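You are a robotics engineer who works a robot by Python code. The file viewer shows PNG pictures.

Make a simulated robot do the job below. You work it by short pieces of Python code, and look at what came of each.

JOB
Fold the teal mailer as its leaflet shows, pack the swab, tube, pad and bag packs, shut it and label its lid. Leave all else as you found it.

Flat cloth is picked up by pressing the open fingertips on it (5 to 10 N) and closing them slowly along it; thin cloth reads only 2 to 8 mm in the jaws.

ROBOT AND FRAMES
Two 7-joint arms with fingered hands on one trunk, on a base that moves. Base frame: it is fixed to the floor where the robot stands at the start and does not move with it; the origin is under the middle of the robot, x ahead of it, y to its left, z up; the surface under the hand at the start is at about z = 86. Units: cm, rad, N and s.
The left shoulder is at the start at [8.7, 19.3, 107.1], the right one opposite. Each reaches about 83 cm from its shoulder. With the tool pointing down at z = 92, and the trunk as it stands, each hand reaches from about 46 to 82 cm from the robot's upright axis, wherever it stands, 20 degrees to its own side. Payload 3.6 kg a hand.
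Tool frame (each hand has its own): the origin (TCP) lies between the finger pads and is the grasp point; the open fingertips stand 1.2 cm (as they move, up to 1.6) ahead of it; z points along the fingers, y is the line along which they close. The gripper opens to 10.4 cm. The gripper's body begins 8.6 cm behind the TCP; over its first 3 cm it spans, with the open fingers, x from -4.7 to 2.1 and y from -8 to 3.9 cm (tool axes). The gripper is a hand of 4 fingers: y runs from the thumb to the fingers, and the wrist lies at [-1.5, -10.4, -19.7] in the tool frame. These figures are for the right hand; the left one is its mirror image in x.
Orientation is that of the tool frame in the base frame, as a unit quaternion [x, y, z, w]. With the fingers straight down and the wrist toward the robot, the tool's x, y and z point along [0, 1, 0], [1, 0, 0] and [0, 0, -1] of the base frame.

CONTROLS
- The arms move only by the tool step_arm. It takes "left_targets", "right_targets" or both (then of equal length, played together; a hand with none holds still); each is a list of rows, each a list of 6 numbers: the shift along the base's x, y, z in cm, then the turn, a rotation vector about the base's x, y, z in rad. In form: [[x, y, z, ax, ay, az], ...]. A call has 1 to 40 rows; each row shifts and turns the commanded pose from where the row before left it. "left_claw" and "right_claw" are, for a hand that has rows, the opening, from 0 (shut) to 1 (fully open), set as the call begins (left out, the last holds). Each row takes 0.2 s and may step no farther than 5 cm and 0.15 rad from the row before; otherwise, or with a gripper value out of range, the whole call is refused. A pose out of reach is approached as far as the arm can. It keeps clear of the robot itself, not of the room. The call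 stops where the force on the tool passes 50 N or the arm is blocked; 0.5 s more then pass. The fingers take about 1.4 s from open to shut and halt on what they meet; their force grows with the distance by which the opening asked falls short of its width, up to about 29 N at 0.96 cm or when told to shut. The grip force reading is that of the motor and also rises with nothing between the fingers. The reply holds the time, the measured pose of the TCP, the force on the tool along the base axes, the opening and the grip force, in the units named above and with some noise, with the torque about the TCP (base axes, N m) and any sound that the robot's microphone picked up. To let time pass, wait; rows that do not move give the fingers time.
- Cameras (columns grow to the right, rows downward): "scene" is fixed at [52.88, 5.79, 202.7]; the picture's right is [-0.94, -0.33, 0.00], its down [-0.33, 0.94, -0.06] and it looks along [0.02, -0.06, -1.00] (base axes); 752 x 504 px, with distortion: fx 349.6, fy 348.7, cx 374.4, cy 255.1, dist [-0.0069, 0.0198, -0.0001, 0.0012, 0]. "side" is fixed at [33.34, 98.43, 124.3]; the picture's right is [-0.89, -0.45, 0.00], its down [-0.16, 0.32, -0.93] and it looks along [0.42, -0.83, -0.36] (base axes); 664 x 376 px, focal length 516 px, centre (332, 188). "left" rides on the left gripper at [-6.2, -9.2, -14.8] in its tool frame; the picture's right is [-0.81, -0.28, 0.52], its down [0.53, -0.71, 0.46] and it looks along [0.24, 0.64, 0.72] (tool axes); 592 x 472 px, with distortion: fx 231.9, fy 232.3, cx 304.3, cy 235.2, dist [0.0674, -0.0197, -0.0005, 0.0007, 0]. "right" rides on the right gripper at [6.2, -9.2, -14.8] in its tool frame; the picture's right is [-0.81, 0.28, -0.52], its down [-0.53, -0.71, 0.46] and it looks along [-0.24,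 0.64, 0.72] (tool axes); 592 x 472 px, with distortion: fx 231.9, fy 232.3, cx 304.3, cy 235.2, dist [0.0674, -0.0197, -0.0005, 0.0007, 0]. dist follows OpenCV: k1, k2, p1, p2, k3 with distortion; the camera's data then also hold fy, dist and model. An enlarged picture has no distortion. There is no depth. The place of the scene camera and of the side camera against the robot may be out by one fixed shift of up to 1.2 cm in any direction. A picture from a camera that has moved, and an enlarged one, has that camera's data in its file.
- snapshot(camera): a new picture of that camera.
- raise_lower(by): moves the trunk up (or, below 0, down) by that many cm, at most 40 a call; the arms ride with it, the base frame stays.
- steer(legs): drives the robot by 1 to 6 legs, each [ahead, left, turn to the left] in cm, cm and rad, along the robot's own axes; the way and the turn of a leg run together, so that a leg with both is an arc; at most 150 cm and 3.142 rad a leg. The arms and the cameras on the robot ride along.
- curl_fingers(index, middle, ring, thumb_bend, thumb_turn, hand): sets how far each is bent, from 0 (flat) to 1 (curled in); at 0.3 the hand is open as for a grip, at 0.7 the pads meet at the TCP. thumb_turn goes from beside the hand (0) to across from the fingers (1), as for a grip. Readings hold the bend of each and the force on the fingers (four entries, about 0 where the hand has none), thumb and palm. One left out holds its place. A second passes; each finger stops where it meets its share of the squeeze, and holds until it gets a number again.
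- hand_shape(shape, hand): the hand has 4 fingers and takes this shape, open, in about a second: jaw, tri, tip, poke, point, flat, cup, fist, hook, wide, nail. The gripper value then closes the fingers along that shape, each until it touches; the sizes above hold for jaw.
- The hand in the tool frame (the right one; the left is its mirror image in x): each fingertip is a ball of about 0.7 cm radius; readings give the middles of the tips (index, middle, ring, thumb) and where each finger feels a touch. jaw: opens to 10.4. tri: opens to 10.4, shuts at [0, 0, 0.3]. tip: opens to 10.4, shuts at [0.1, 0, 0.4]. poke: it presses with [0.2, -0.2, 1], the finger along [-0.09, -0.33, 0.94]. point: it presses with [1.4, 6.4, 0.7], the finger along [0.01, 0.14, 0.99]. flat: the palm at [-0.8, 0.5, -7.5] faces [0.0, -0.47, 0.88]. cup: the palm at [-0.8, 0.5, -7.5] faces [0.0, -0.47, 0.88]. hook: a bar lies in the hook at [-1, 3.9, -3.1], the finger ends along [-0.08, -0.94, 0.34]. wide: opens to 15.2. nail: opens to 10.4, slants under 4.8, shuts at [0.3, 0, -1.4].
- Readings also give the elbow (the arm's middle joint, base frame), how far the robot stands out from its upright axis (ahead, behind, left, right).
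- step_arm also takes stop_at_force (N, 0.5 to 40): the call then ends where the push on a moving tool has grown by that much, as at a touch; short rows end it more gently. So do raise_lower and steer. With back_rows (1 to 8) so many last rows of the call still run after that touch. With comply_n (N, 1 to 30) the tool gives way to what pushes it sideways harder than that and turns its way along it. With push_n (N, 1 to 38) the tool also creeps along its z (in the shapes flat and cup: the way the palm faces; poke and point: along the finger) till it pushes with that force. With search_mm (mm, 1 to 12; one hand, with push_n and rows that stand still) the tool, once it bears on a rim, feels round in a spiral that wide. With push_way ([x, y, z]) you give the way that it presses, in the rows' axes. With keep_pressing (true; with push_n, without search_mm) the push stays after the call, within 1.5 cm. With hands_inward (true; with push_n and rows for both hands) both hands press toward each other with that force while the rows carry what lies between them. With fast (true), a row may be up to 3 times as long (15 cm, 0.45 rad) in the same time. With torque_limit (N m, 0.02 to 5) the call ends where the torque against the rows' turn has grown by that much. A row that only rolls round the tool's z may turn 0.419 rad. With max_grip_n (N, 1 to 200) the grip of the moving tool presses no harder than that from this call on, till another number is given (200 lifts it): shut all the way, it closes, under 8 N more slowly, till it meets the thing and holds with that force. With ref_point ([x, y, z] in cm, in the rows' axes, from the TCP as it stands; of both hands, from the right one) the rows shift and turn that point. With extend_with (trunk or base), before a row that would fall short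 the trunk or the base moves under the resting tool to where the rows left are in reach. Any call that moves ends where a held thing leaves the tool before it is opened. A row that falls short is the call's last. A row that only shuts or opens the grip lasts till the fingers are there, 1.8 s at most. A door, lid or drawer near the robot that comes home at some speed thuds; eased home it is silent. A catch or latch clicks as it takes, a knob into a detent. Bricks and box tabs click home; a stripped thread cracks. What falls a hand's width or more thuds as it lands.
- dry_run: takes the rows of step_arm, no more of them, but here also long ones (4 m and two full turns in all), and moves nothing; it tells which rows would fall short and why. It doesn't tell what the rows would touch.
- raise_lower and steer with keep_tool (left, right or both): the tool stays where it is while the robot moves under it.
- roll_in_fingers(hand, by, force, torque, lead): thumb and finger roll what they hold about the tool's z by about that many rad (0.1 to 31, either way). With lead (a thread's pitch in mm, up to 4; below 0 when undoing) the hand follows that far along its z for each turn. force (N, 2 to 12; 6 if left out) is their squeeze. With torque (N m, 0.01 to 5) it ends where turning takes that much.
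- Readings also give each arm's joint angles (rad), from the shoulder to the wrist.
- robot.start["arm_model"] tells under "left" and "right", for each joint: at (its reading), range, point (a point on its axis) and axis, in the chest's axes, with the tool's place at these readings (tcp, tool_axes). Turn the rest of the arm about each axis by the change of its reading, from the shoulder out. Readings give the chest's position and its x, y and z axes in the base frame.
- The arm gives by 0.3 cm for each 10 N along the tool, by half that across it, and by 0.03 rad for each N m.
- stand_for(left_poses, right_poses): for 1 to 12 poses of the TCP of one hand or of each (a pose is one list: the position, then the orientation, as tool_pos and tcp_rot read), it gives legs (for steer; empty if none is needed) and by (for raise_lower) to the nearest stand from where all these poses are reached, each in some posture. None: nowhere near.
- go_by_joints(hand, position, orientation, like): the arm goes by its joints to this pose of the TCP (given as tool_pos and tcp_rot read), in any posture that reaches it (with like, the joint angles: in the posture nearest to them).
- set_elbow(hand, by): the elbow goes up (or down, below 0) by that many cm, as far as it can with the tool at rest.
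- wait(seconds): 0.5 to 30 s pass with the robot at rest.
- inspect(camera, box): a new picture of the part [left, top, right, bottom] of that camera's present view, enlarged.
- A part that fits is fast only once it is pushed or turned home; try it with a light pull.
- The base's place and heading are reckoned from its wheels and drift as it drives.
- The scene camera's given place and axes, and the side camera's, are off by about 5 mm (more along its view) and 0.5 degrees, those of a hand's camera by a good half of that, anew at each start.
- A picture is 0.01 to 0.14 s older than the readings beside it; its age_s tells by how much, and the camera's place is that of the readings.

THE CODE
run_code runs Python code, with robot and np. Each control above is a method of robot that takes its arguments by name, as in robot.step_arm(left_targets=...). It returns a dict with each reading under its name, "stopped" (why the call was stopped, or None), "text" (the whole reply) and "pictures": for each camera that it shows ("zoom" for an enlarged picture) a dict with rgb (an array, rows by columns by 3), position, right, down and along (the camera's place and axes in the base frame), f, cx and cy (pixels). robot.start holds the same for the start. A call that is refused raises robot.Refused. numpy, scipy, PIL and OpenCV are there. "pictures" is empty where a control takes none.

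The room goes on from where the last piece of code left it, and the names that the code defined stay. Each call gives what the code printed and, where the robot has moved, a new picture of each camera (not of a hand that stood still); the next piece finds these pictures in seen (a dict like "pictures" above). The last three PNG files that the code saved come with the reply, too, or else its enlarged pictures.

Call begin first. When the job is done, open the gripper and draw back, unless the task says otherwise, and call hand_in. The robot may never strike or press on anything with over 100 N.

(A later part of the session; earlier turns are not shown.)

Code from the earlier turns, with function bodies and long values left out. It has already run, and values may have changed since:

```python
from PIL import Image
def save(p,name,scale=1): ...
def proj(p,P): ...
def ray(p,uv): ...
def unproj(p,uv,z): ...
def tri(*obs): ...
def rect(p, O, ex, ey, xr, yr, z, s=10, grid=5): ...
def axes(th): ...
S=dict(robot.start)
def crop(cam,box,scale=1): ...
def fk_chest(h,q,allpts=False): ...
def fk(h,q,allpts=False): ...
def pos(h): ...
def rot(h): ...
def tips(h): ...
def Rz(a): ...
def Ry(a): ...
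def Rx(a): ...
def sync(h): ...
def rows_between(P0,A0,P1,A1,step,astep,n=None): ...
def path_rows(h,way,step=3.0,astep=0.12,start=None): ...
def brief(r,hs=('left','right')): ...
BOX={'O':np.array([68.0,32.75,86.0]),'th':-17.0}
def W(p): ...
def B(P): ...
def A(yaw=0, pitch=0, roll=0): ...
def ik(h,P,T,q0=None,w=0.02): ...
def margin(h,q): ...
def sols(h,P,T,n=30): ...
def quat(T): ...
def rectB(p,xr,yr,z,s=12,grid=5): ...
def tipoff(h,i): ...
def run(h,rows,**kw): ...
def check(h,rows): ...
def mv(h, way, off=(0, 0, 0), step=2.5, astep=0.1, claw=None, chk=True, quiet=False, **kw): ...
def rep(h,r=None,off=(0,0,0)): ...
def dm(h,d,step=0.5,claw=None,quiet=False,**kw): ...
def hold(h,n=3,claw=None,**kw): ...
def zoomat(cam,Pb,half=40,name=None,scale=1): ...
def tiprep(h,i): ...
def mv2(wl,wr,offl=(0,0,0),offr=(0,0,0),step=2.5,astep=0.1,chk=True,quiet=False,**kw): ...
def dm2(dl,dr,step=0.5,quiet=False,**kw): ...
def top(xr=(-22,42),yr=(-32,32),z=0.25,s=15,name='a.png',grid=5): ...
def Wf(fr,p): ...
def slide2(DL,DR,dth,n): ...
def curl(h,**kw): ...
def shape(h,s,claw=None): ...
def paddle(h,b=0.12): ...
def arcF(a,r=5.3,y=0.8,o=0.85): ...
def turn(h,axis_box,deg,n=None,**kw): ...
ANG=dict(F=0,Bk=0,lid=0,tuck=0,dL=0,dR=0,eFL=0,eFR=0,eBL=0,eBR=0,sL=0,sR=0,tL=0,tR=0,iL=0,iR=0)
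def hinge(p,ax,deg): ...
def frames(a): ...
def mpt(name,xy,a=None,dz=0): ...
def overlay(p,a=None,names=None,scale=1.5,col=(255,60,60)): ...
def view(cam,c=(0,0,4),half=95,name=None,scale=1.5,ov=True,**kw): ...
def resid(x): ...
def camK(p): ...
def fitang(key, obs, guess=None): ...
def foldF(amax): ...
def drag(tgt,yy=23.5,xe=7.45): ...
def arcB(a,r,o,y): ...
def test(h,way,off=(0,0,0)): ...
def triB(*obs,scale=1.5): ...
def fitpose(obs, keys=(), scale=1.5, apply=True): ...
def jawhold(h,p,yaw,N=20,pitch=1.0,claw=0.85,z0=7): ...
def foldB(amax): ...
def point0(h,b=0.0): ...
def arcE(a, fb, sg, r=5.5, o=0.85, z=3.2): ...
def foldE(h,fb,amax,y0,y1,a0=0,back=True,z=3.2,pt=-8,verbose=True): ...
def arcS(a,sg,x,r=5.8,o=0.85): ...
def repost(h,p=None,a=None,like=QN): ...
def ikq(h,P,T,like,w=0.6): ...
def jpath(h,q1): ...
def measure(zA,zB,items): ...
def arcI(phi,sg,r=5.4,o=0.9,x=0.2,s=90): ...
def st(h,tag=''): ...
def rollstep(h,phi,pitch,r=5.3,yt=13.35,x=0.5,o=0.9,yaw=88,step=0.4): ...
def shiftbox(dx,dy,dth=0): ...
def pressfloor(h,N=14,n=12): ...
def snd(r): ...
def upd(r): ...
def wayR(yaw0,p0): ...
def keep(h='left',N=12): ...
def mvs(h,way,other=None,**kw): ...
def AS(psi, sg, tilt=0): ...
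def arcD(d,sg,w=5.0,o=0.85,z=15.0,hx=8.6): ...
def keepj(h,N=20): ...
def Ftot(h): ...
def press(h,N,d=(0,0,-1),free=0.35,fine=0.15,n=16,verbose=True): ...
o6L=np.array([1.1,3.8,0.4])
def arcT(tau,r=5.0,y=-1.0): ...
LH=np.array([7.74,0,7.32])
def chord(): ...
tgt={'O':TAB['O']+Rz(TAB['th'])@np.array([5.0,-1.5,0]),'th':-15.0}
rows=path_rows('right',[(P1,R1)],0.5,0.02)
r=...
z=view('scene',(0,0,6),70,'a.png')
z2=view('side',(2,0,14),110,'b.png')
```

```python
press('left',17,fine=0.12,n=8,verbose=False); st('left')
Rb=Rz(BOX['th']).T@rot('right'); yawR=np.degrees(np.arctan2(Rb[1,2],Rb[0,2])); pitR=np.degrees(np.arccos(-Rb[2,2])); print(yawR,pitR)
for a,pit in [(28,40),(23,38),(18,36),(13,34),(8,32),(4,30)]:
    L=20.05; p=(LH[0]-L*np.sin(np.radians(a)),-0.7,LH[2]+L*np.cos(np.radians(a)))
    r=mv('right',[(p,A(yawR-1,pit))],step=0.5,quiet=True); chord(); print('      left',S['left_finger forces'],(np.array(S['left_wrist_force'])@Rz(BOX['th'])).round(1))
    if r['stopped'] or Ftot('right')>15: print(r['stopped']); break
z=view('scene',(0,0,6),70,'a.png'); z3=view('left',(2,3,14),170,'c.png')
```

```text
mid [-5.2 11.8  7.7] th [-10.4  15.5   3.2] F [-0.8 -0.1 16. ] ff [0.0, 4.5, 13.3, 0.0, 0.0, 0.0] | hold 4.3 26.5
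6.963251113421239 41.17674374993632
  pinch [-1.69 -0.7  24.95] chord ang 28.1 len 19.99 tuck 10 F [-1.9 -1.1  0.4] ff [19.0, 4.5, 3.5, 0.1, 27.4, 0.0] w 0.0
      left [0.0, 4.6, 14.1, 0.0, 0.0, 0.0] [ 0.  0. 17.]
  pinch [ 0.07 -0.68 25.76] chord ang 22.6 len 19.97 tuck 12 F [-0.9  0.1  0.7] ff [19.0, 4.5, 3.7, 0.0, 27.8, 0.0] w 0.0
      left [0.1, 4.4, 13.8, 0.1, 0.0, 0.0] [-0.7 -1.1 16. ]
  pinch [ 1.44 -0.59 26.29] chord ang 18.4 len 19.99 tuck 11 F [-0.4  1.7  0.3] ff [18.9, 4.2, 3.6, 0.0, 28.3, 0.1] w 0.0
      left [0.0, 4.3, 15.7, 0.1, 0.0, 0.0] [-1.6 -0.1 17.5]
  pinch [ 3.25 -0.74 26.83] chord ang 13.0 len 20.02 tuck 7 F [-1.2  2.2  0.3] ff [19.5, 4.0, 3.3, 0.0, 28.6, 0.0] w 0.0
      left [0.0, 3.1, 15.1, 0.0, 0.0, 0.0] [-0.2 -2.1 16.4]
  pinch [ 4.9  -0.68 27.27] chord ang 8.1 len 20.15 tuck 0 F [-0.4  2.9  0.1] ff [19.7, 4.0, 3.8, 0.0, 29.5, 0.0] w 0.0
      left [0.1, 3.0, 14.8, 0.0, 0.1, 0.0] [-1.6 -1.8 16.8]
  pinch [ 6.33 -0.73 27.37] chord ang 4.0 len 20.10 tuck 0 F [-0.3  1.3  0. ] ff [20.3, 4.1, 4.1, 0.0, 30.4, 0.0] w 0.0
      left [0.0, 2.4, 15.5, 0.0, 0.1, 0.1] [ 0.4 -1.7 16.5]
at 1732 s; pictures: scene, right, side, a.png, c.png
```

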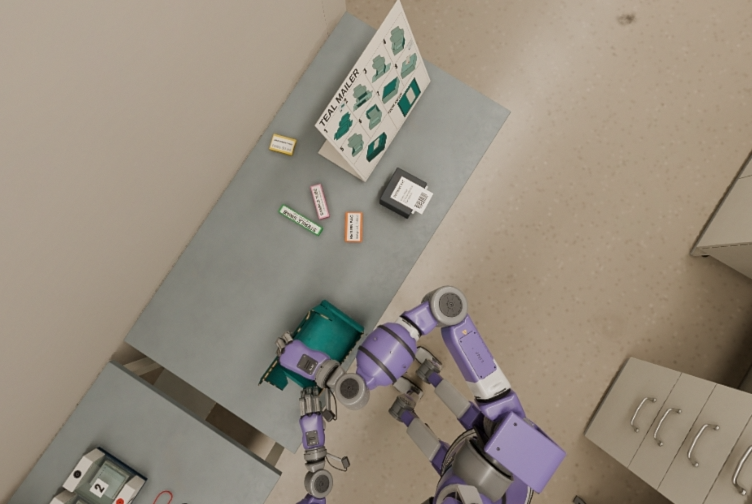

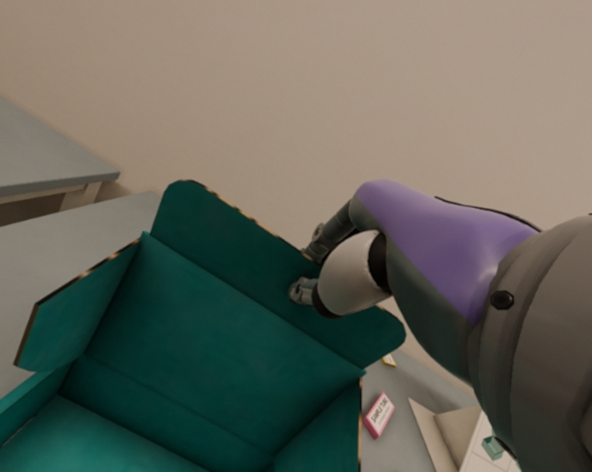

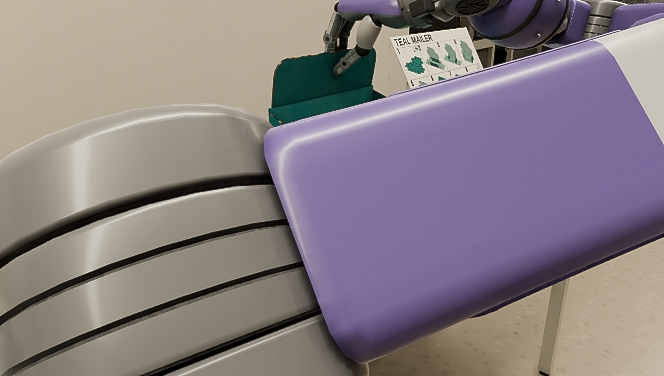

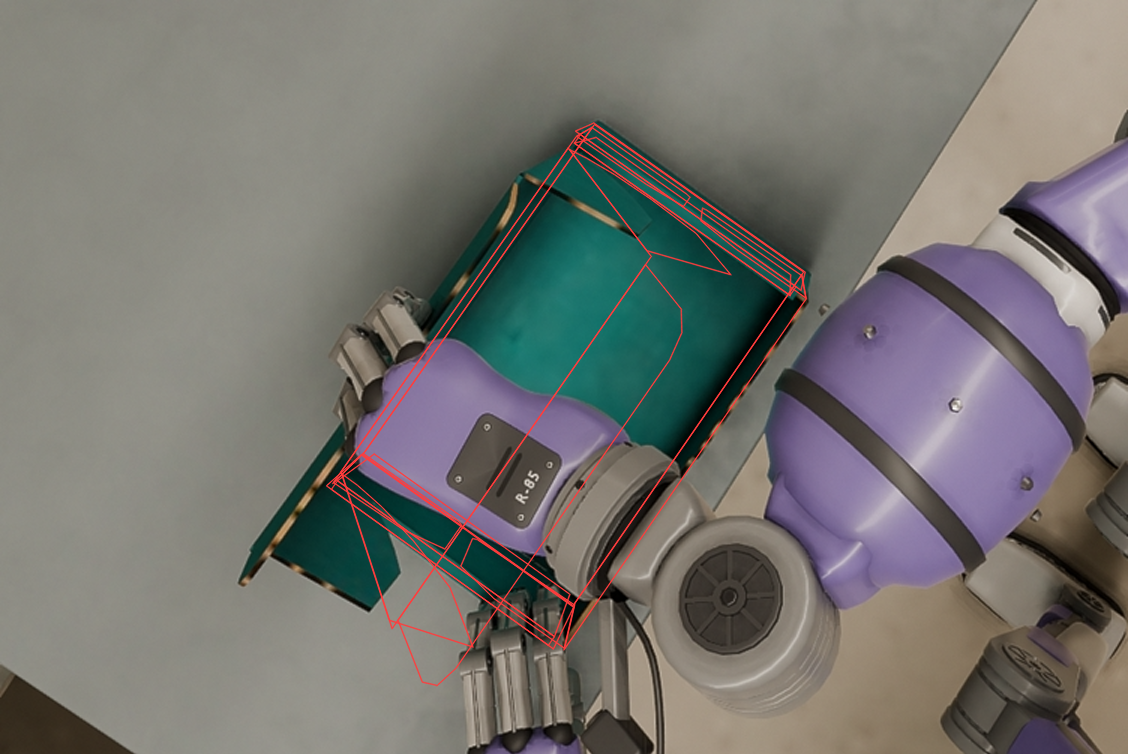

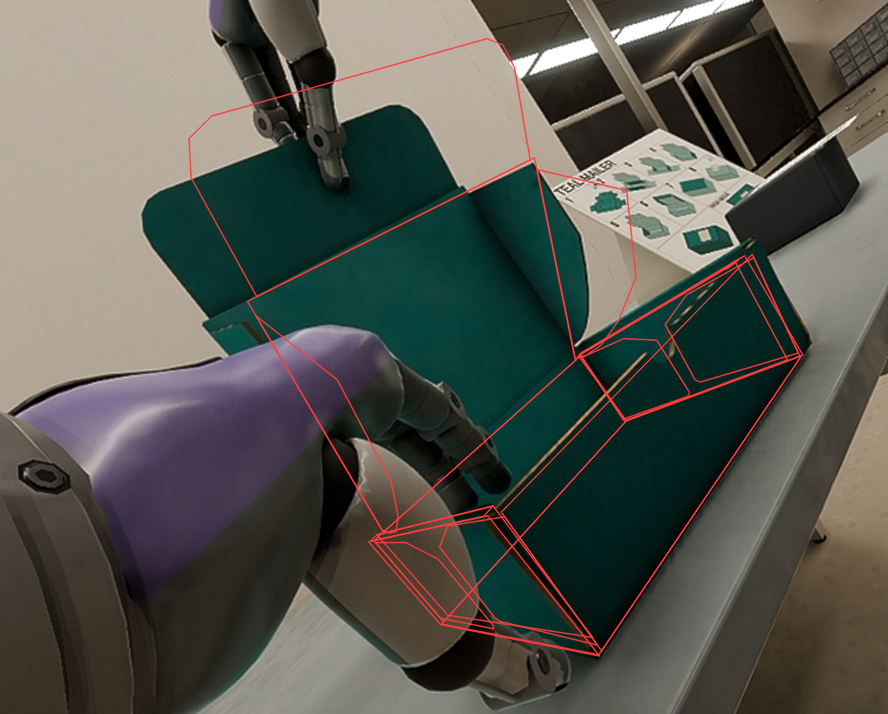

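```python
def chordpt(tau,a=5.0,y=-0.7):
    L=np.sqrt(15.45**2+4.6**2+2*15.45*4.6*np.cos(np.radians(tau))); return (LH[0]-L*np.sin(np.radians(a)),y,LH[2]+L*np.cos(np.radians(a)))
def lp(): print('      left',S['left_finger forces'],(np.array(S['left_wrist_force'])@Rz(BOX['th'])).round(1))
for tau,pit in [(12,36),(20,42),(28,46),(35,49),(42,51),(49,53),(55,55)]:
    r=mv('right',[(chordpt(tau),A(6,pit))],step=0.2,astep=0.04,quiet=True); chord(); lp()
    if r['stopped'] or Ftot('right')>33: print(r['stopped']); break
z=view('scene',(0,0,6),70,'a.png'); z3=view('left',(2,3,14),170,'c.png',ov=False)
```

```text
pinch [ 5.92 -0.73 27.33] chord ang 5.2 len 20.09 tuck 0 F [-1.5  1.  -0.1] ff [20.7, 4.4, 4.8, 0.0, 31.6, 0.1] w 0.0
      left [0.0, 2.7, 15.4, 0.0, 0.1, 0.0] [-0.2 -2.3 16.3]
  pinch [ 6.   -0.77 27.18] chord ang 5.0 len 19.94 tuck 15 F [-2.4 -0.9  1. ] ff [22.7, 4.7, 5.1, 0.0, 34.1, 0.1] w 0.0
      left [0.0, 2.3, 15.6, 0.0, 0.1, 0.0] [-0.7 -1.7 17.4]
  pinch [ 5.93 -0.84 26.96] chord ang 5.3 len 19.72 tuck 25 F [-1.9 -1.9  3.7] ff [22.5, 5.0, 5.9, 0.0, 33.9, 0.1] w 0.0
      left [0.0, 2.0, 15.4, 0.0, 0.0, 0.0] [ 0.4 -1.5 16.6]
  pinch [ 6.09 -0.66 26.76] chord ang 4.9 len 19.51 tuck 32 F [-3.  -3.1  5.2] ff [22.6, 5.3, 6.1, 0.0, 33.2, 0.1] w 0.0
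      left [0.0, 1.9, 15.6, 0.0, 0.1, 0.0] [-0.  -1.  17.4]
  pinch [ 5.99 -0.76 26.51] chord ang 5.2 len 19.27 tuck 38 F [-1.6 -2.5  8.7] ff [22.0, 5.4, 6.2, 0.0, 31.2, 0.1] w 0.0
      left [0.0, 2.1, 15.4, 0.1, 0.0, 0.1] [ 1.2 -1.2 16.8]
  pinch [ 6.1  -0.67 26.36] chord ang 4.9 len 19.11 tuck 42 F [-1.7 -2.5 11.2] ff [21.3, 5.9, 6.6, 0.0, 29.1, 0.0] w 0.0
      left [0.0, 2.3, 15.5, 0.1, 0.1, 0.0] [-0.2 -1.4 16.8]
  pinch [ 6.25 -0.5  25.5 ] chord ang 4.7 len 18.24 tuck 59 F [-1.5 -3.3 10.4] ff [21.5, 6.3, 5.8, 0.0, 26.3, 0.0] w 0.0
      left [0.0, 2.3, 15.4, 0.0, 0.1, 0.1] [ 1.9 -1.9 16.5]
at 1738 s; pictures: scene, right, side, a.png, c.png
```

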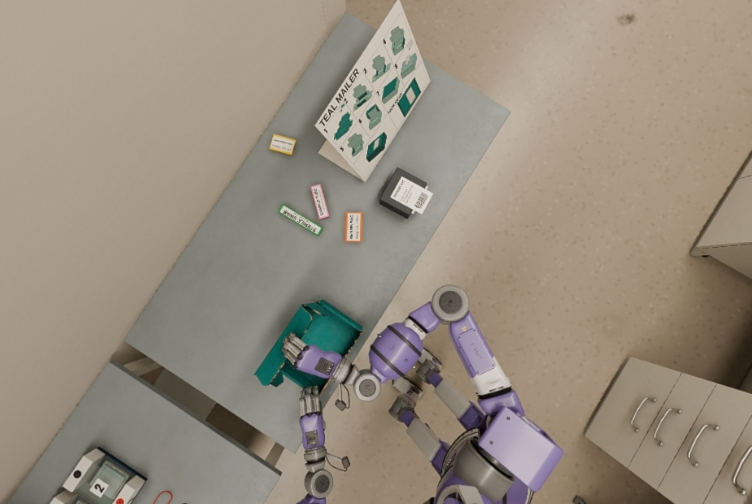

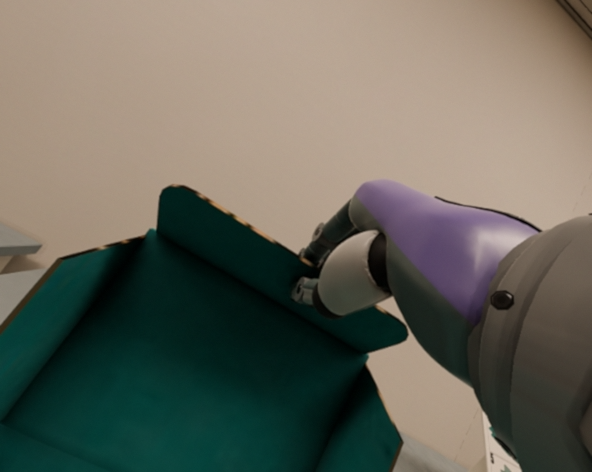

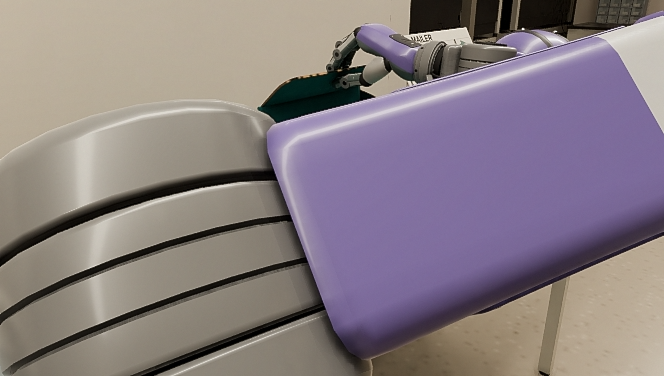

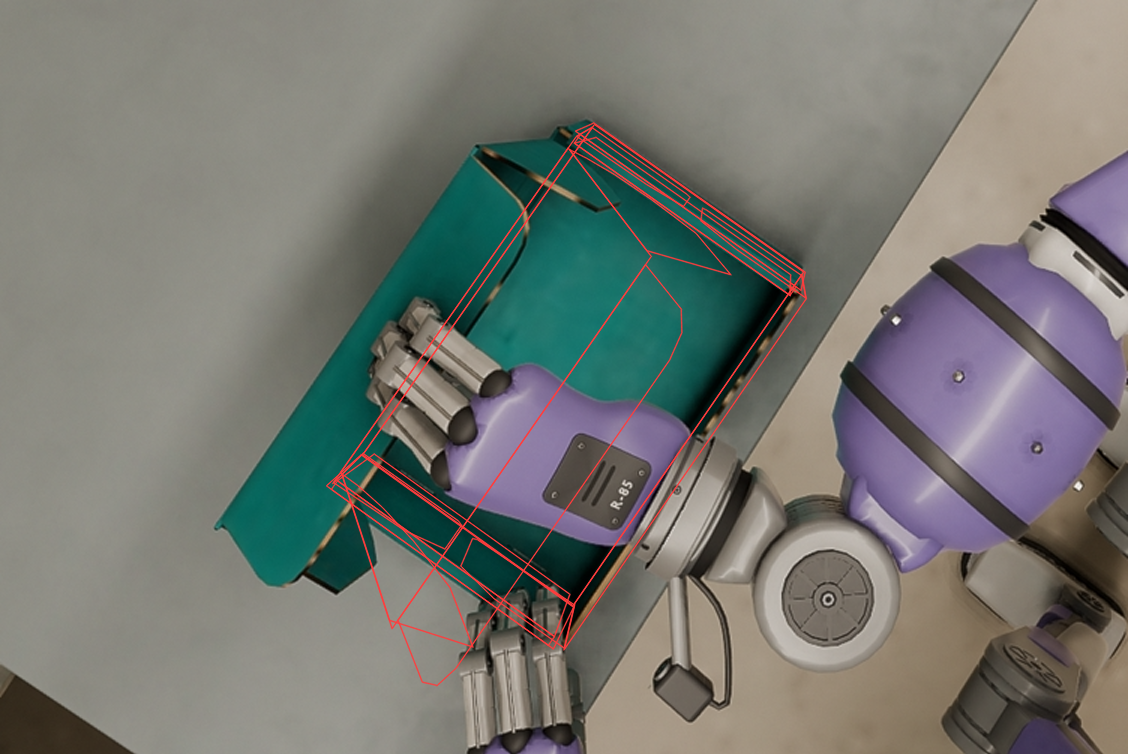

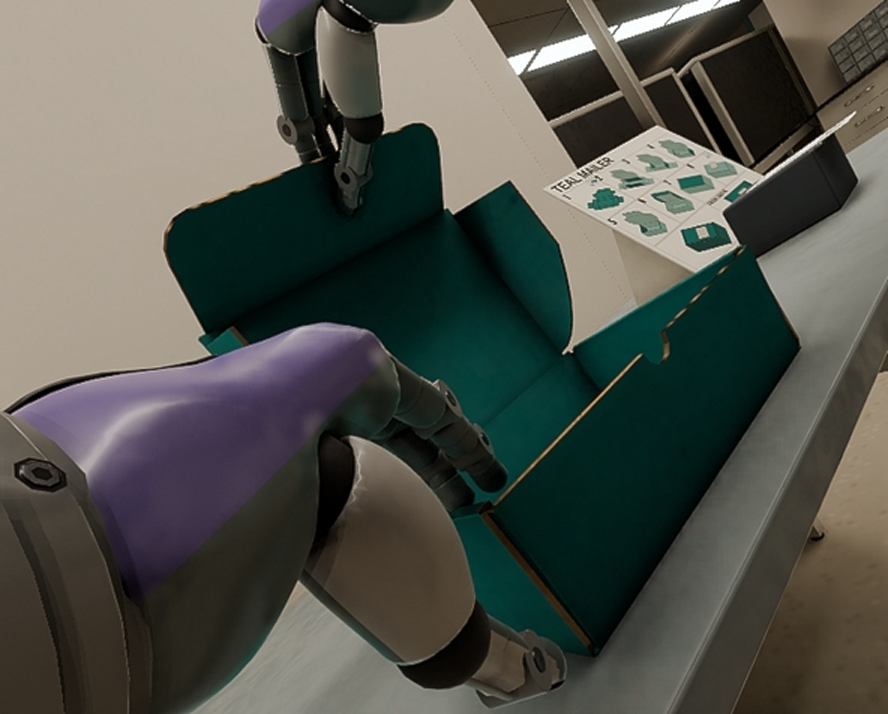

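```python
fitpose([(z,'F',(-15.12,-12),(801,296)),(z,'sR',(7.95,-19.6),(594,121)),(z,'sR',(-7.95,-19.6),(808,272)),(z,'lid',(30.52,11.2),(214,527)),(z,'lid',(30.52,-11.2),(476,146)),(z,'tuck',(37.17,8.7),(298,578)),(z,'tuck',(37.17,-8.7),(524,240)),(z,'Bk',(15.07,-12),(557,129)),
(z3,'F',(-15.12,12),(487,510)),(z3,'F',(-7.87,12),(595,656)),(z3,'F',(-15.12,-12),(741,248)),(z3,'F',(-7.87,-12),(800,348)),(z3,'lid',(30.52,11.2),(199,339)),(z3,'lid',(30.52,-11.2),(446,209)),(z3,'tuck',(37.17,8.7),(186,207)),(z3,'tuck',(37.17,-8.7),(418,123)),(z3,'lid',(15.07,-11.2),(566,353))],keys=('Bk','lid','tuck'))
z=view('scene',(7,-9,8),30,'a.png',ov=False); z3=view('left',(2,3,14),170,'c.png');z4=view('right',(7,-8,10),120,'b.png',ov=False)
```

```text
shift [ 0.22 -0.04 -0.06] {'Bk': np.float64(85.2), 'lid': np.float64(1.4), 'tuck': np.float64(45.7)} res [  2.  -0. -22.   7. -10.  15.   9.  -1.  13.   3.  -2. -11.  -9.  16.
   6.  -3.  13.   2.   3.  -8.   7.   8.  -4.  10.  16.   5.  10.   7.
   9.  10.  -0.   8.   2.  10.]
in table frame [ 5.91 -1.93  0.  ] -2.28
at 1738 s; pictures: a.png, c.png, b.png
```

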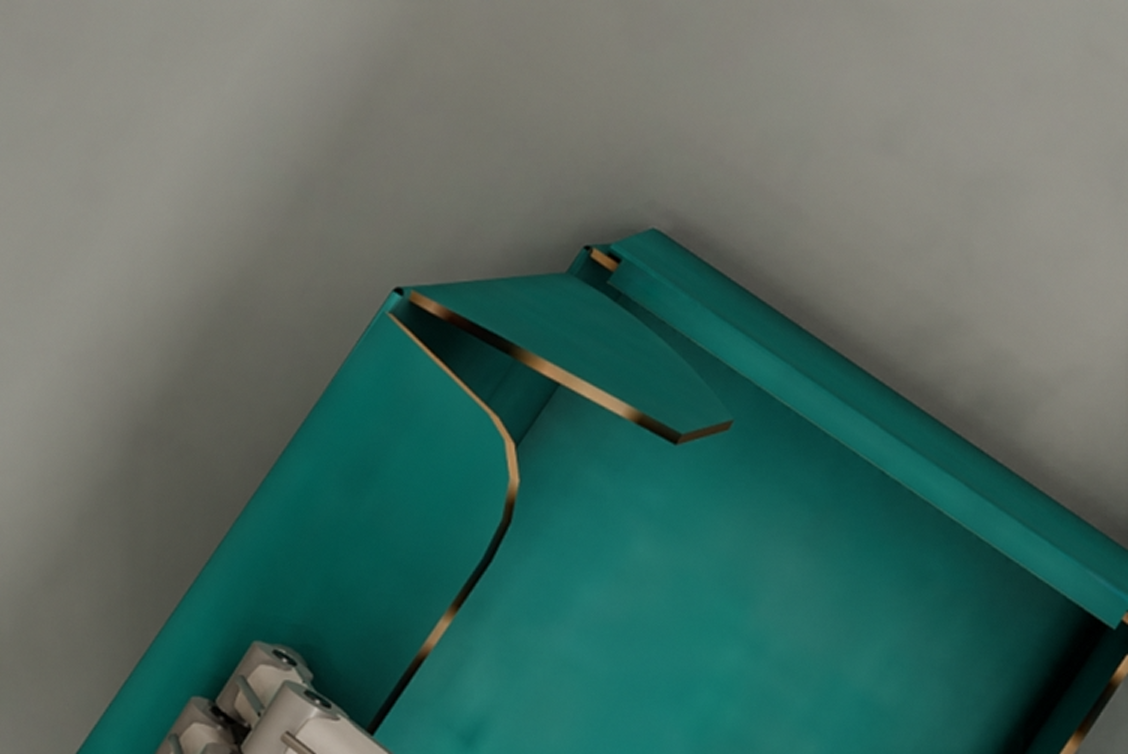

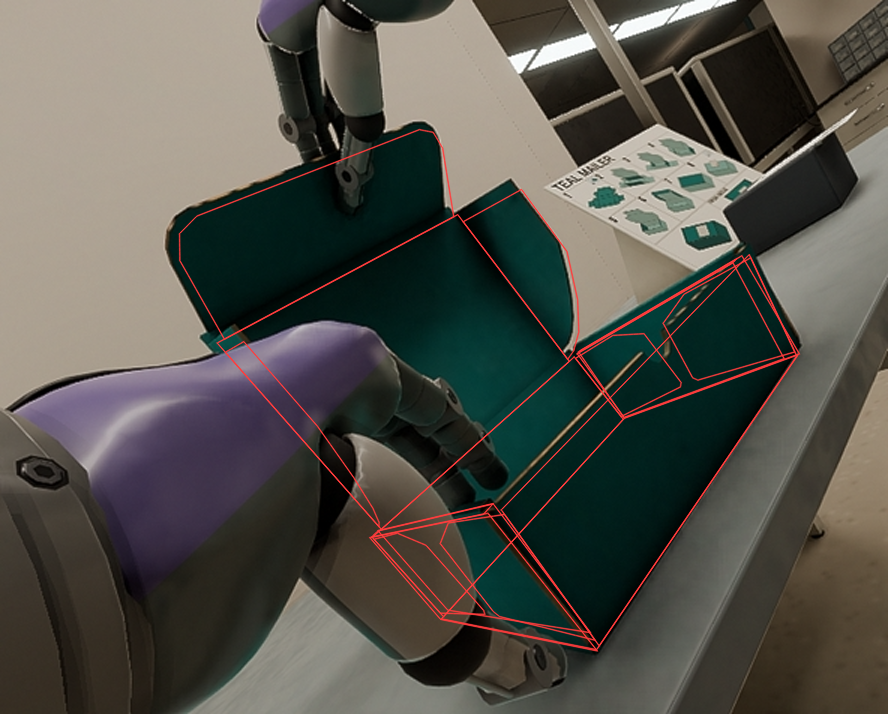

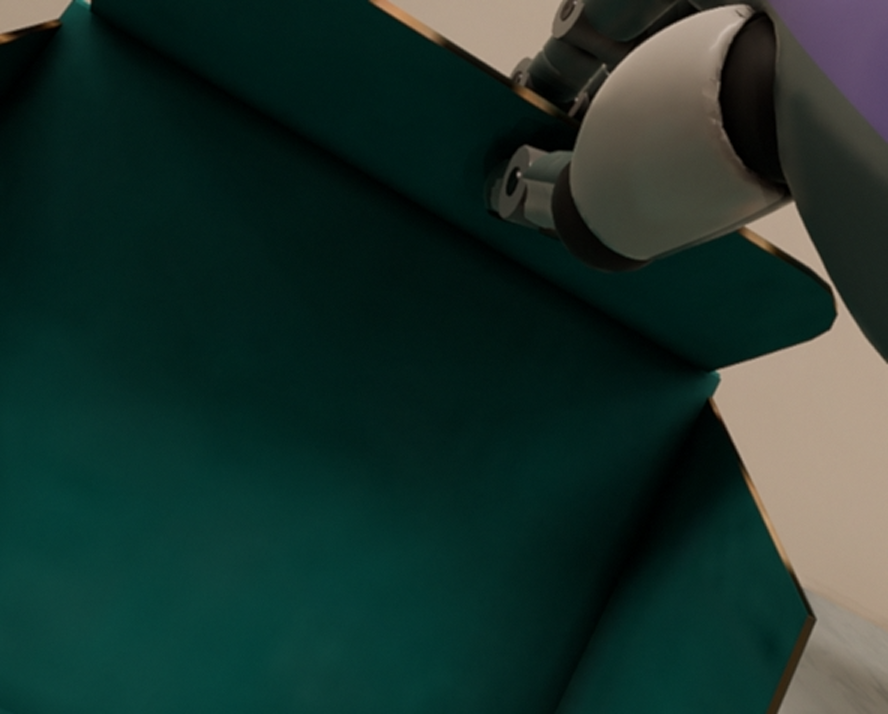

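```python
for tau,a,pit in [(63,3,57),(70,1.5,60),(77,0,63),(84,-0.5,66),(91,-0.5,69),(98,-0.5,72)]:
    r=mv('right',[(chordpt(tau,a,-0.85),A(6,pit))],step=0.25,astep=0.04,quiet=True); chord(); lp()
    if r['stopped'] or Ftot('right')>25: print(r['stopped']); break
z=view('scene',(0,0,6),70,'a.png'); z3=view('left',(2,3,14),170,'c.png',ov=False)
```

```text
pinch [ 6.72 -0.62 25.18] chord ang 3.3 len 17.89 tuck 65 F [-0.7  4.5  9.2] ff [19.9, 6.0, 6.3, 0.0, 25.6, 0.0] w 0.0
      left [0.1, 2.2, 15.4, 0.1, 0.0, 0.0] [ 0.9 -3.  15.5]
  pinch [ 7.35 -0.52 25.  ] chord ang 1.3 len 17.68 tuck 68 F [-0.5  5.8  8.9] ff [19.4, 5.7, 6.6, 0.0, 25.7, 0.0] w 0.0
      left [0.1, 2.0, 15.1, 0.0, 0.0, 0.0] [ 1.4 -2.6 15.8]
  pinch [ 7.61 -1.06 24.13] chord ang 0.4 len 16.81 tuck 81 F [-0.5  8.4  7. ] ff [19.2, 5.8, 5.9, 0.0, 24.7, 0.0] w 0.0
      left [0.1, 2.5, 15.5, 0.1, 0.0, 0.0] [ 0.6 -1.  16.4]
  pinch [ 8.   -0.99 23.87] chord ang -0.9 len 16.55 tuck 84 F [-0.5  2.9  7.5] ff [19.0, 6.1, 5.8, 0.0, 24.9, 0.1] w 0.0
      left [0.0, 2.1, 15.5, 0.0, 0.0, 0.0] [ 1.9 -2.3 16.3]
  pinch [ 7.91 -0.95 23.39] chord ang -0.6 len 16.07 tuck 91 F [0.7 2.1 6.2] ff [19.0, 6.5, 6.0, 0.0, 25.2, 0.0] w 0.0
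      left [0.0, 1.3, 15.7, 0.0, 0.1, 0.0] [ 1.4 -2.6 16.7]
  pinch [ 7.84 -0.87 23.03] chord ang -0.4 len 15.71 tuck 95 F [0.4 1.3 7.3] ff [19.2, 7.0, 6.3, 0.0, 25.3, 0.0] w 0.0
      left [0.0, 1.6, 15.7, 0.0, 0.0, 0.1] [ 0.7 -2.6 17.3]
at 1745 s; pictures: scene, right, side, a.png, c.png
```

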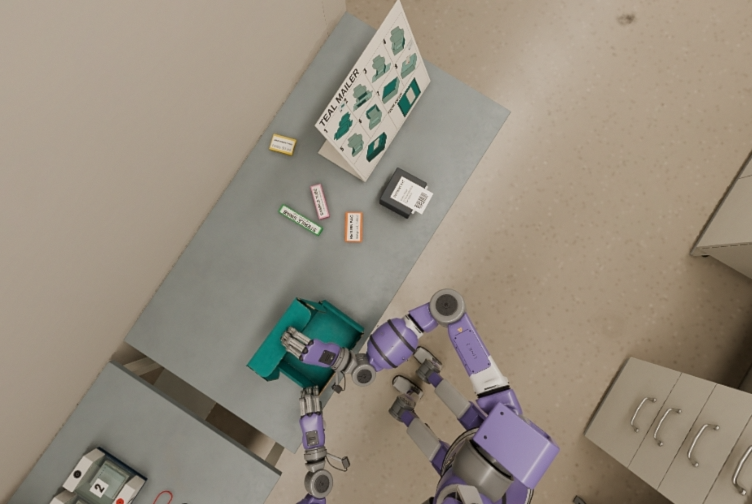

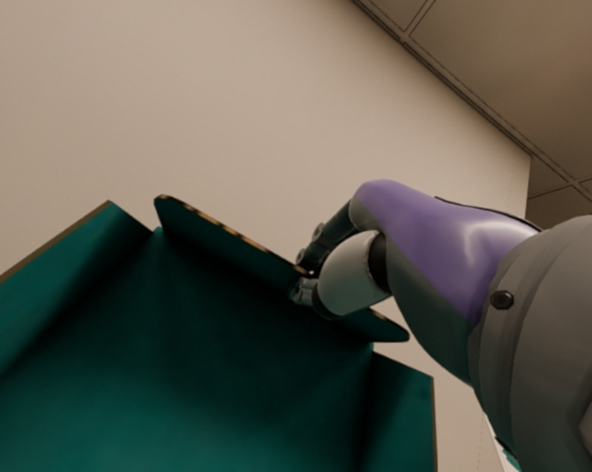

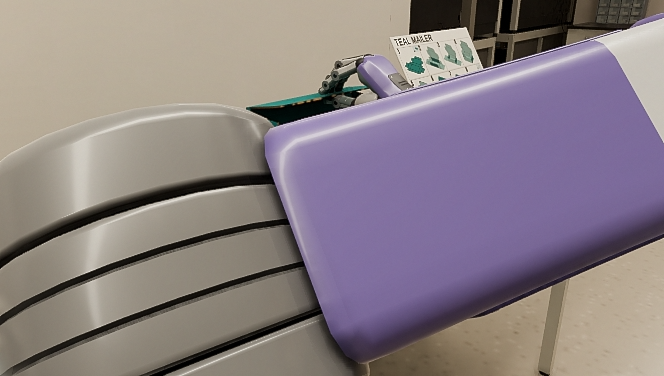

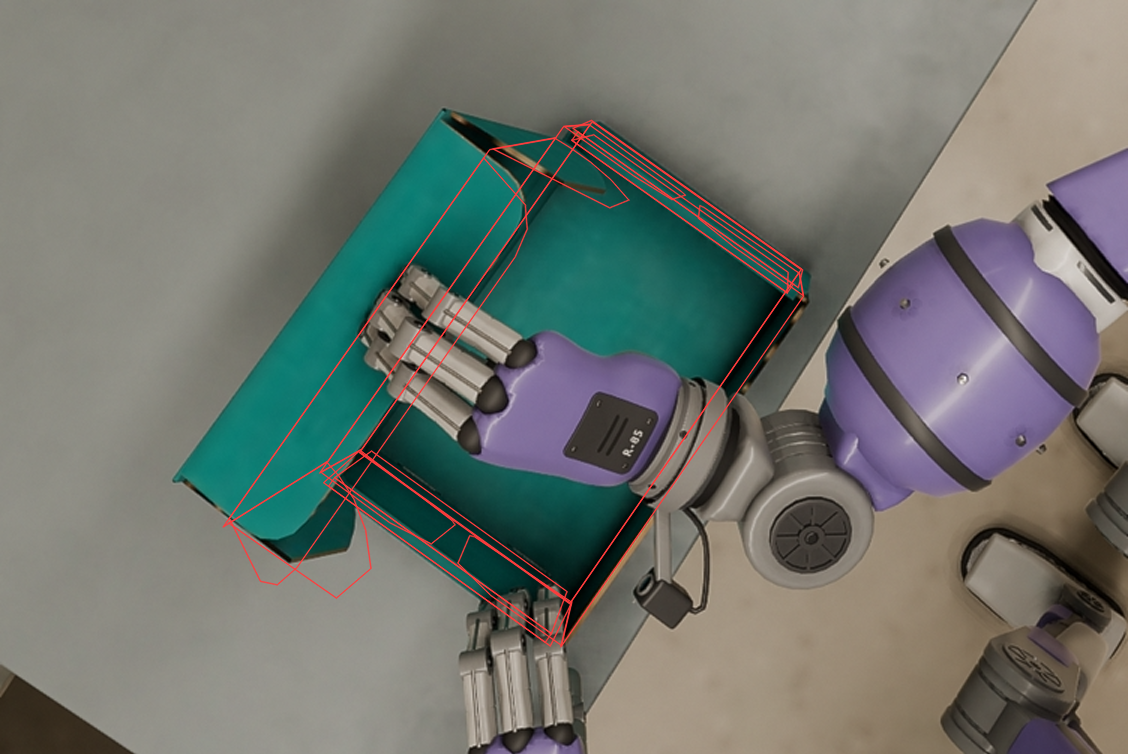

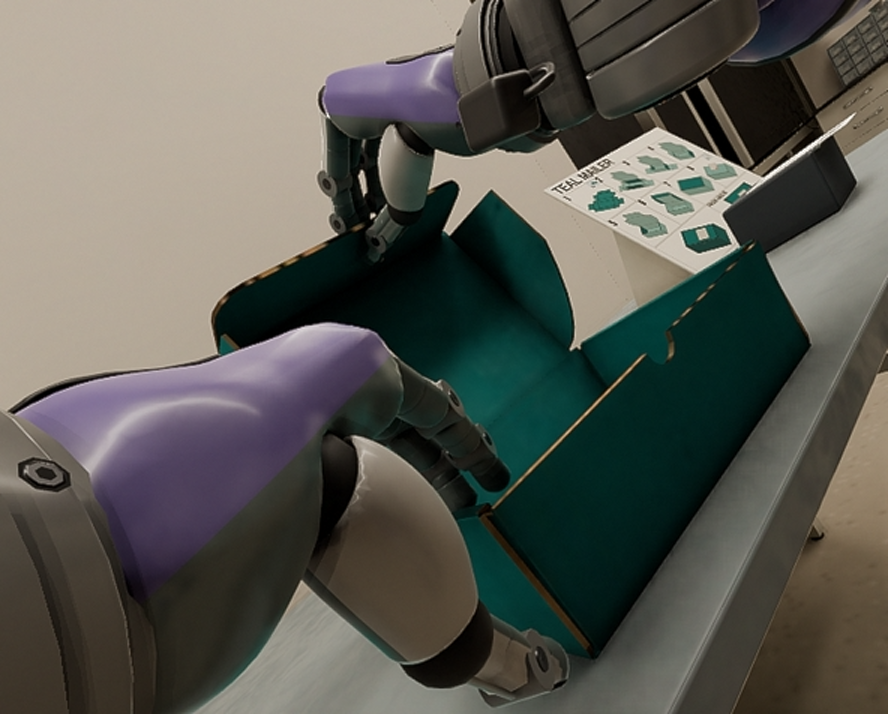

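```python
pr=seen['right']
def s15(u,v): return ((u+0.5)*1.5-0.5,(v+0.5)*1.5-0.5)
fitpose([(z,'F',(-15.12,-12),(805,298)),(z,'sR',(7.95,-19.6),(597,121)),(z,'sR',(-7.95,-19.6),(811,274)),(z,'lid',(30.52,11.2),(174,481)),(z,'lid',(30.52,-11.2),(445,108)),(z,'tuck',(37.17,8.7),(296,531)),(z,'tuck',(37.17,-8.7),(522,217)),(z,'Bk',(15.07,-12),(560,130)),
(z3,'F',(-15.12,12),(485,514)),(z3,'F',(-7.87,12),(595,657)),(z3,'F',(-15.12,-12),(752,244)),(z3,'F',(-7.87,-12),(810,346)),(z3,'lid',(30.52,-11.2),(447,233)),(z3,'tuck',(37.17,8.7),(228,294)),(z3,'tuck',(37.17,-8.7),(445,184)),(z3,'lid',(15.07,-11.2),(572,350)),
(pr,'lid',(30.52,11.2),s15(156,229)),(pr,'lid',(30.52,-11.2),s15(374,345)),(pr,'tuck',(37.17,8.7),s15(170,197)),(pr,'tuck',(37.17,-8.7),s15(398,325))],keys=('Bk','lid','tuck'))
T=frames(ANG); print(mpt('lid',(30.52,0)),mpt('tuck',(37.17,0)))
p=robot.snapshot(camera='right')['pictures']['right']; Image.fromarray(overlay(p)).save('b.png')
```

```text
shift [-0.3   0.18 -0.82] {'Bk': np.float64(84.2), 'lid': np.float64(-10.2), 'tuck': np.float64(96.1)} res [  2.   7. -19.  13.  -9.  22.  -2.   2.  -3.   5.   6.  -4.  -8.  17.
   7.   0.  12.  -1.   2.  -7.   1.   7.  -8.   9.  -1.   8.  19.  -0.
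   4.   8.  -1.  11.  10.  -4.  -0.  -6.  26.   6.   6.  -3.]
in table frame [ 5.62 -1.74  0.  ] -3.1
[12.86078366  0.         22.13375541] [ 6.31091778  0.         23.28343229]
at 1745 s; pictures: b.png
```

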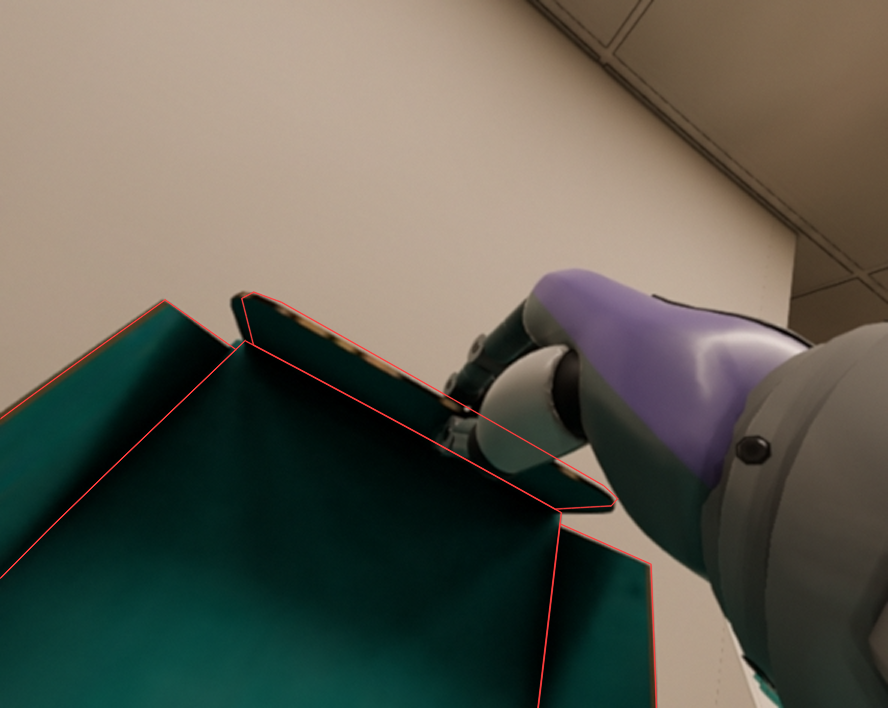

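```python
LH=np.array([8.1,0,7.32])
r=mv('right',[(chordpt(106,-0.5,-1.1),A(6.5,75))],step=0.25,astep=0.04,quiet=True); chord(); lp()
hold('right',10)
for tau,a,pit in [(97,-2,71),(89,-4,66),(82,-6,61),(76,-8,56),(71,-9,52)]:
    r=mv('right',[(chordpt(tau,a,-1.1),A(6.5,pit))],step=0.25,astep=0.04,quiet=True); hold('right',2); chord(); lp()
    if r['stopped'] or Ftot('right')>25: print(r['stopped']); break
z=view('scene',(0,0,6),70,'a.png'); z3=view('left',(2,3,14),170,'c.png',ov=False)
```

```text
pinch [ 8.27 -1.   22.28] chord ang -0.6 len 14.96 tuck 105 F [ 1.7  2.8 10.9] ff [21.7, 8.8, 7.4, 0.1, 26.6, 0.1] w 0.0
      left [0.0, 2.0, 16.1, 0.0, 0.1, 0.0] [ 1.7 -2.3 15.4]
  pinch [ 8.5  -0.97 22.72] chord ang -1.5 len 15.41 tuck 99 F [0.7 3.3 5.4] ff [20.4, 6.6, 5.3, 0.1, 26.6, 0.0] w 0.0
      left [0.1, 1.6, 16.0, 0.0, 0.0, 0.0] [ 1.4 -1.8 16.2]
  pinch [ 9.4  -1.06 23.09] chord ang -4.7 len 15.82 tuck 94 F [-0.1  5.4  2.8] ff [18.9, 5.7, 3.9, 0.0, 26.3, 0.0] w 0.0
      left [0.1, 1.0, 16.1, 0.0, 0.0, 0.1] [ 0.9 -1.6 16.8]
  pinch [ 9.73 -1.06 24.01] chord ang -5.6 len 16.77 tuck 81 F [-1.4  4.6  1.3] ff [19.1, 4.4, 3.5, 0.0, 27.0, 0.0] w 0.0
      left [0.0, 1.7, 15.9, 0.0, 0.0, 0.1] [ 1.5 -2.3 16.5]
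  pinch [10.56 -1.24 24.36] chord ang -8.2 len 17.22 tuck 75 F [-1.   5.2 -0.1] ff [18.8, 4.0, 3.3, 0.1, 27.0, 0.0] w 0.0
      left [0.0, 1.7, 16.2, 0.1, 0.0, 0.0] [ 1.3 -2.1 17.5]
  pinch [10.8  -1.14 24.46] chord ang -8.9 len 17.35 tuck 73 F [-0.6  1.6  0.2] ff [19.3, 4.0, 2.5, 0.1, 26.8, 0.0] w 0.0
      left [0.0, 1.5, 16.1, 0.0, 0.0, 0.0] [ 1.5 -2.3 17.4]
at 1757 s; pictures: scene, right, side, a.png, c.png
```

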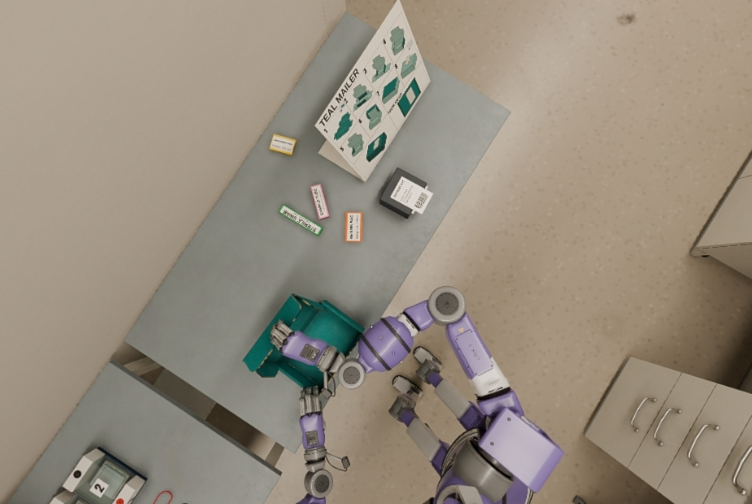

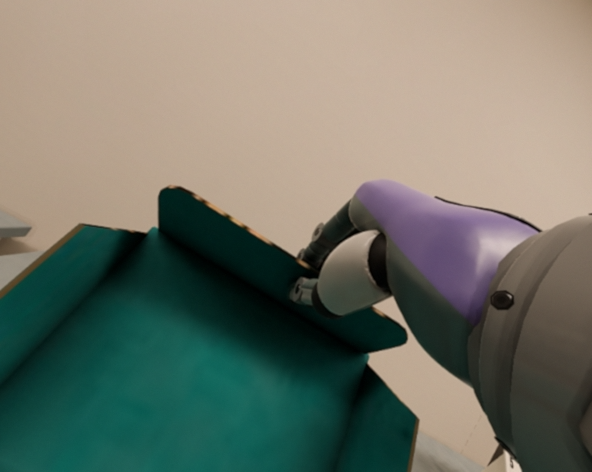

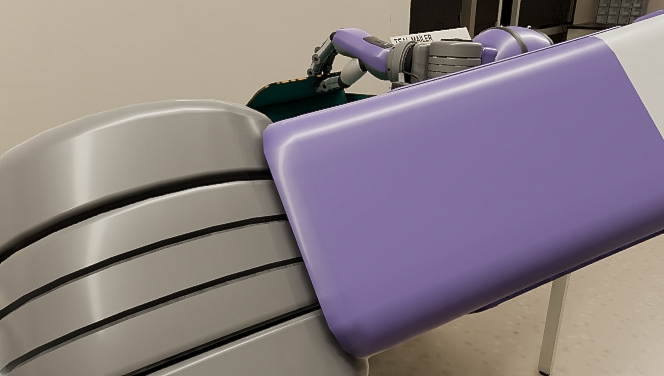

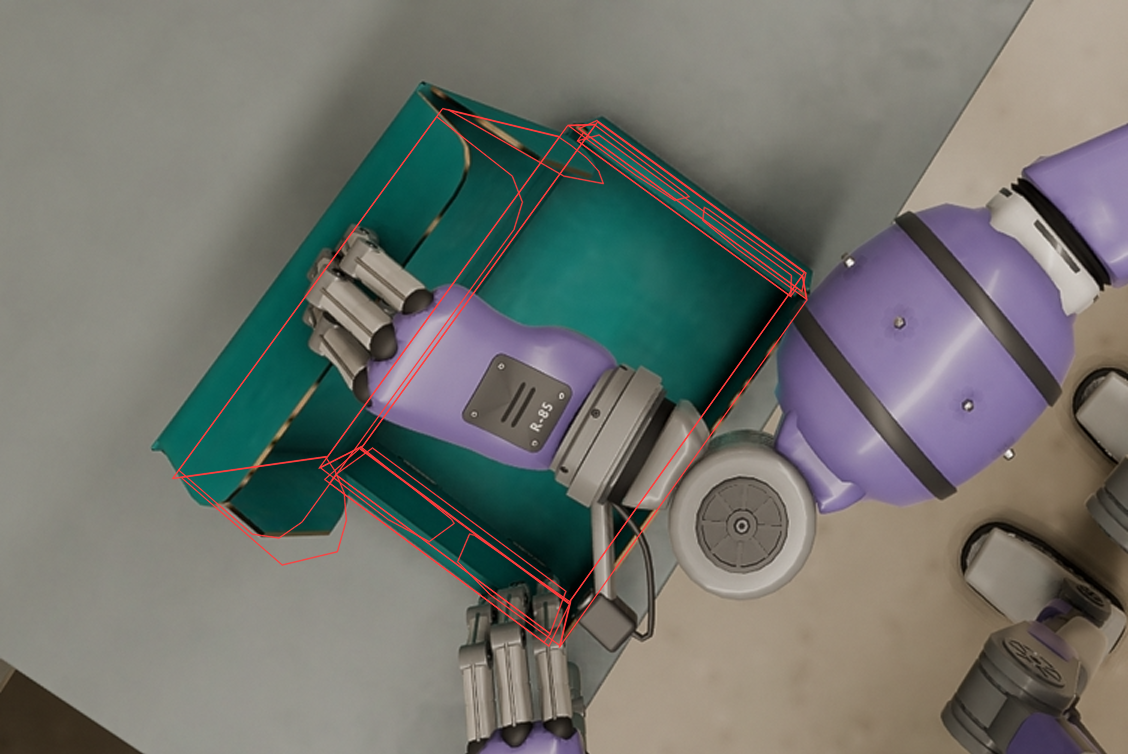

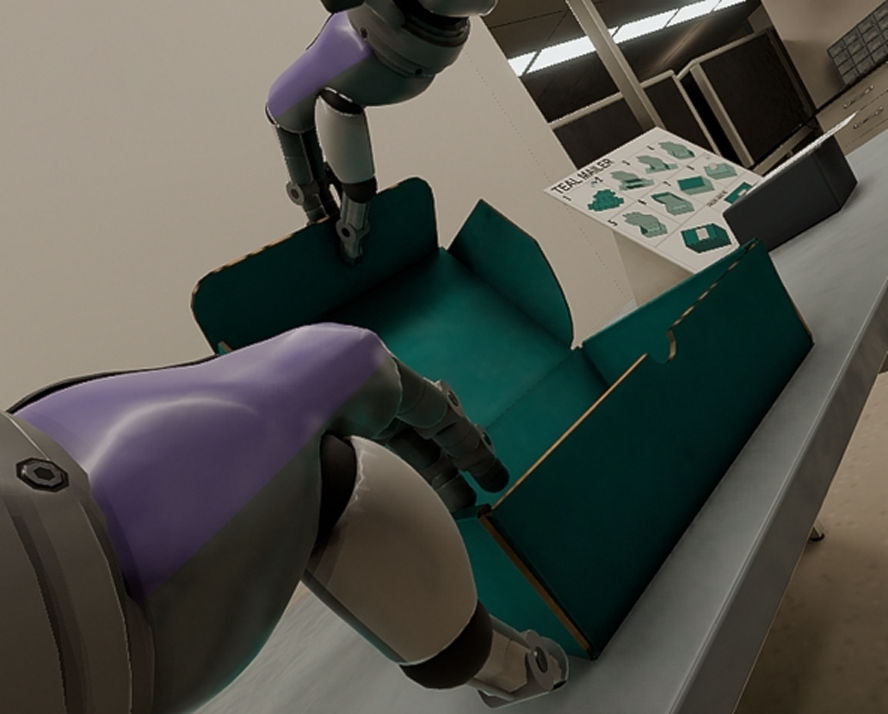

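```python
for tau,a,pit in [(73,-4,56),(73,2,60)]:
    r=mv('right',[(chordpt(tau,a,-1.0),A(6.5,pit))],step=0.4,astep=0.04,quiet=True); hold('right',2); chord(); lp()
hold('right',6,claw=0.45)
p=B(pos('right'))
r=mv('right',[(p+np.array([-4,0,1.8]),None),(p+np.array([-10,-2,3.5]),A(10,50))],step=0.7)
z=view('scene',(0,0,6),70,'a.png'); z3=view('left',(2,3,14),170,'c.png',ov=False)
```

```text
pinch [ 9.45 -1.08 24.54] chord ang -4.5 len 17.27 tuck 74 F [-1.   2.6  1. ] ff [18.0, 5.3, 2.0, 0.1, 25.0, 0.0] w 0.0
      left [0.1, 1.9, 15.9, 0.1, 0.0, 0.0] [ 1.1 -2.  15.3]
  pinch [ 7.4  -1.18 24.74] chord ang 2.3 len 17.43 tuck 72 F [0.1 1.2 1.7] ff [19.3, 6.2, 2.3, 0.0, 27.3, 0.0] w 0.0
      left [0.0, 1.1, 16.1, 0.0, 0.1, 0.0] [ 0.9 -1.6 17. ]
  right pt [-2.65 -3.12 28.46] F [-0.1  0.1 -0.2] ff [0.1, 0.0, 0.1, 0.0, 0.0, 0.0] w 4.57
at 1767 s; pictures: scene, right, side, a.png, c.png
```

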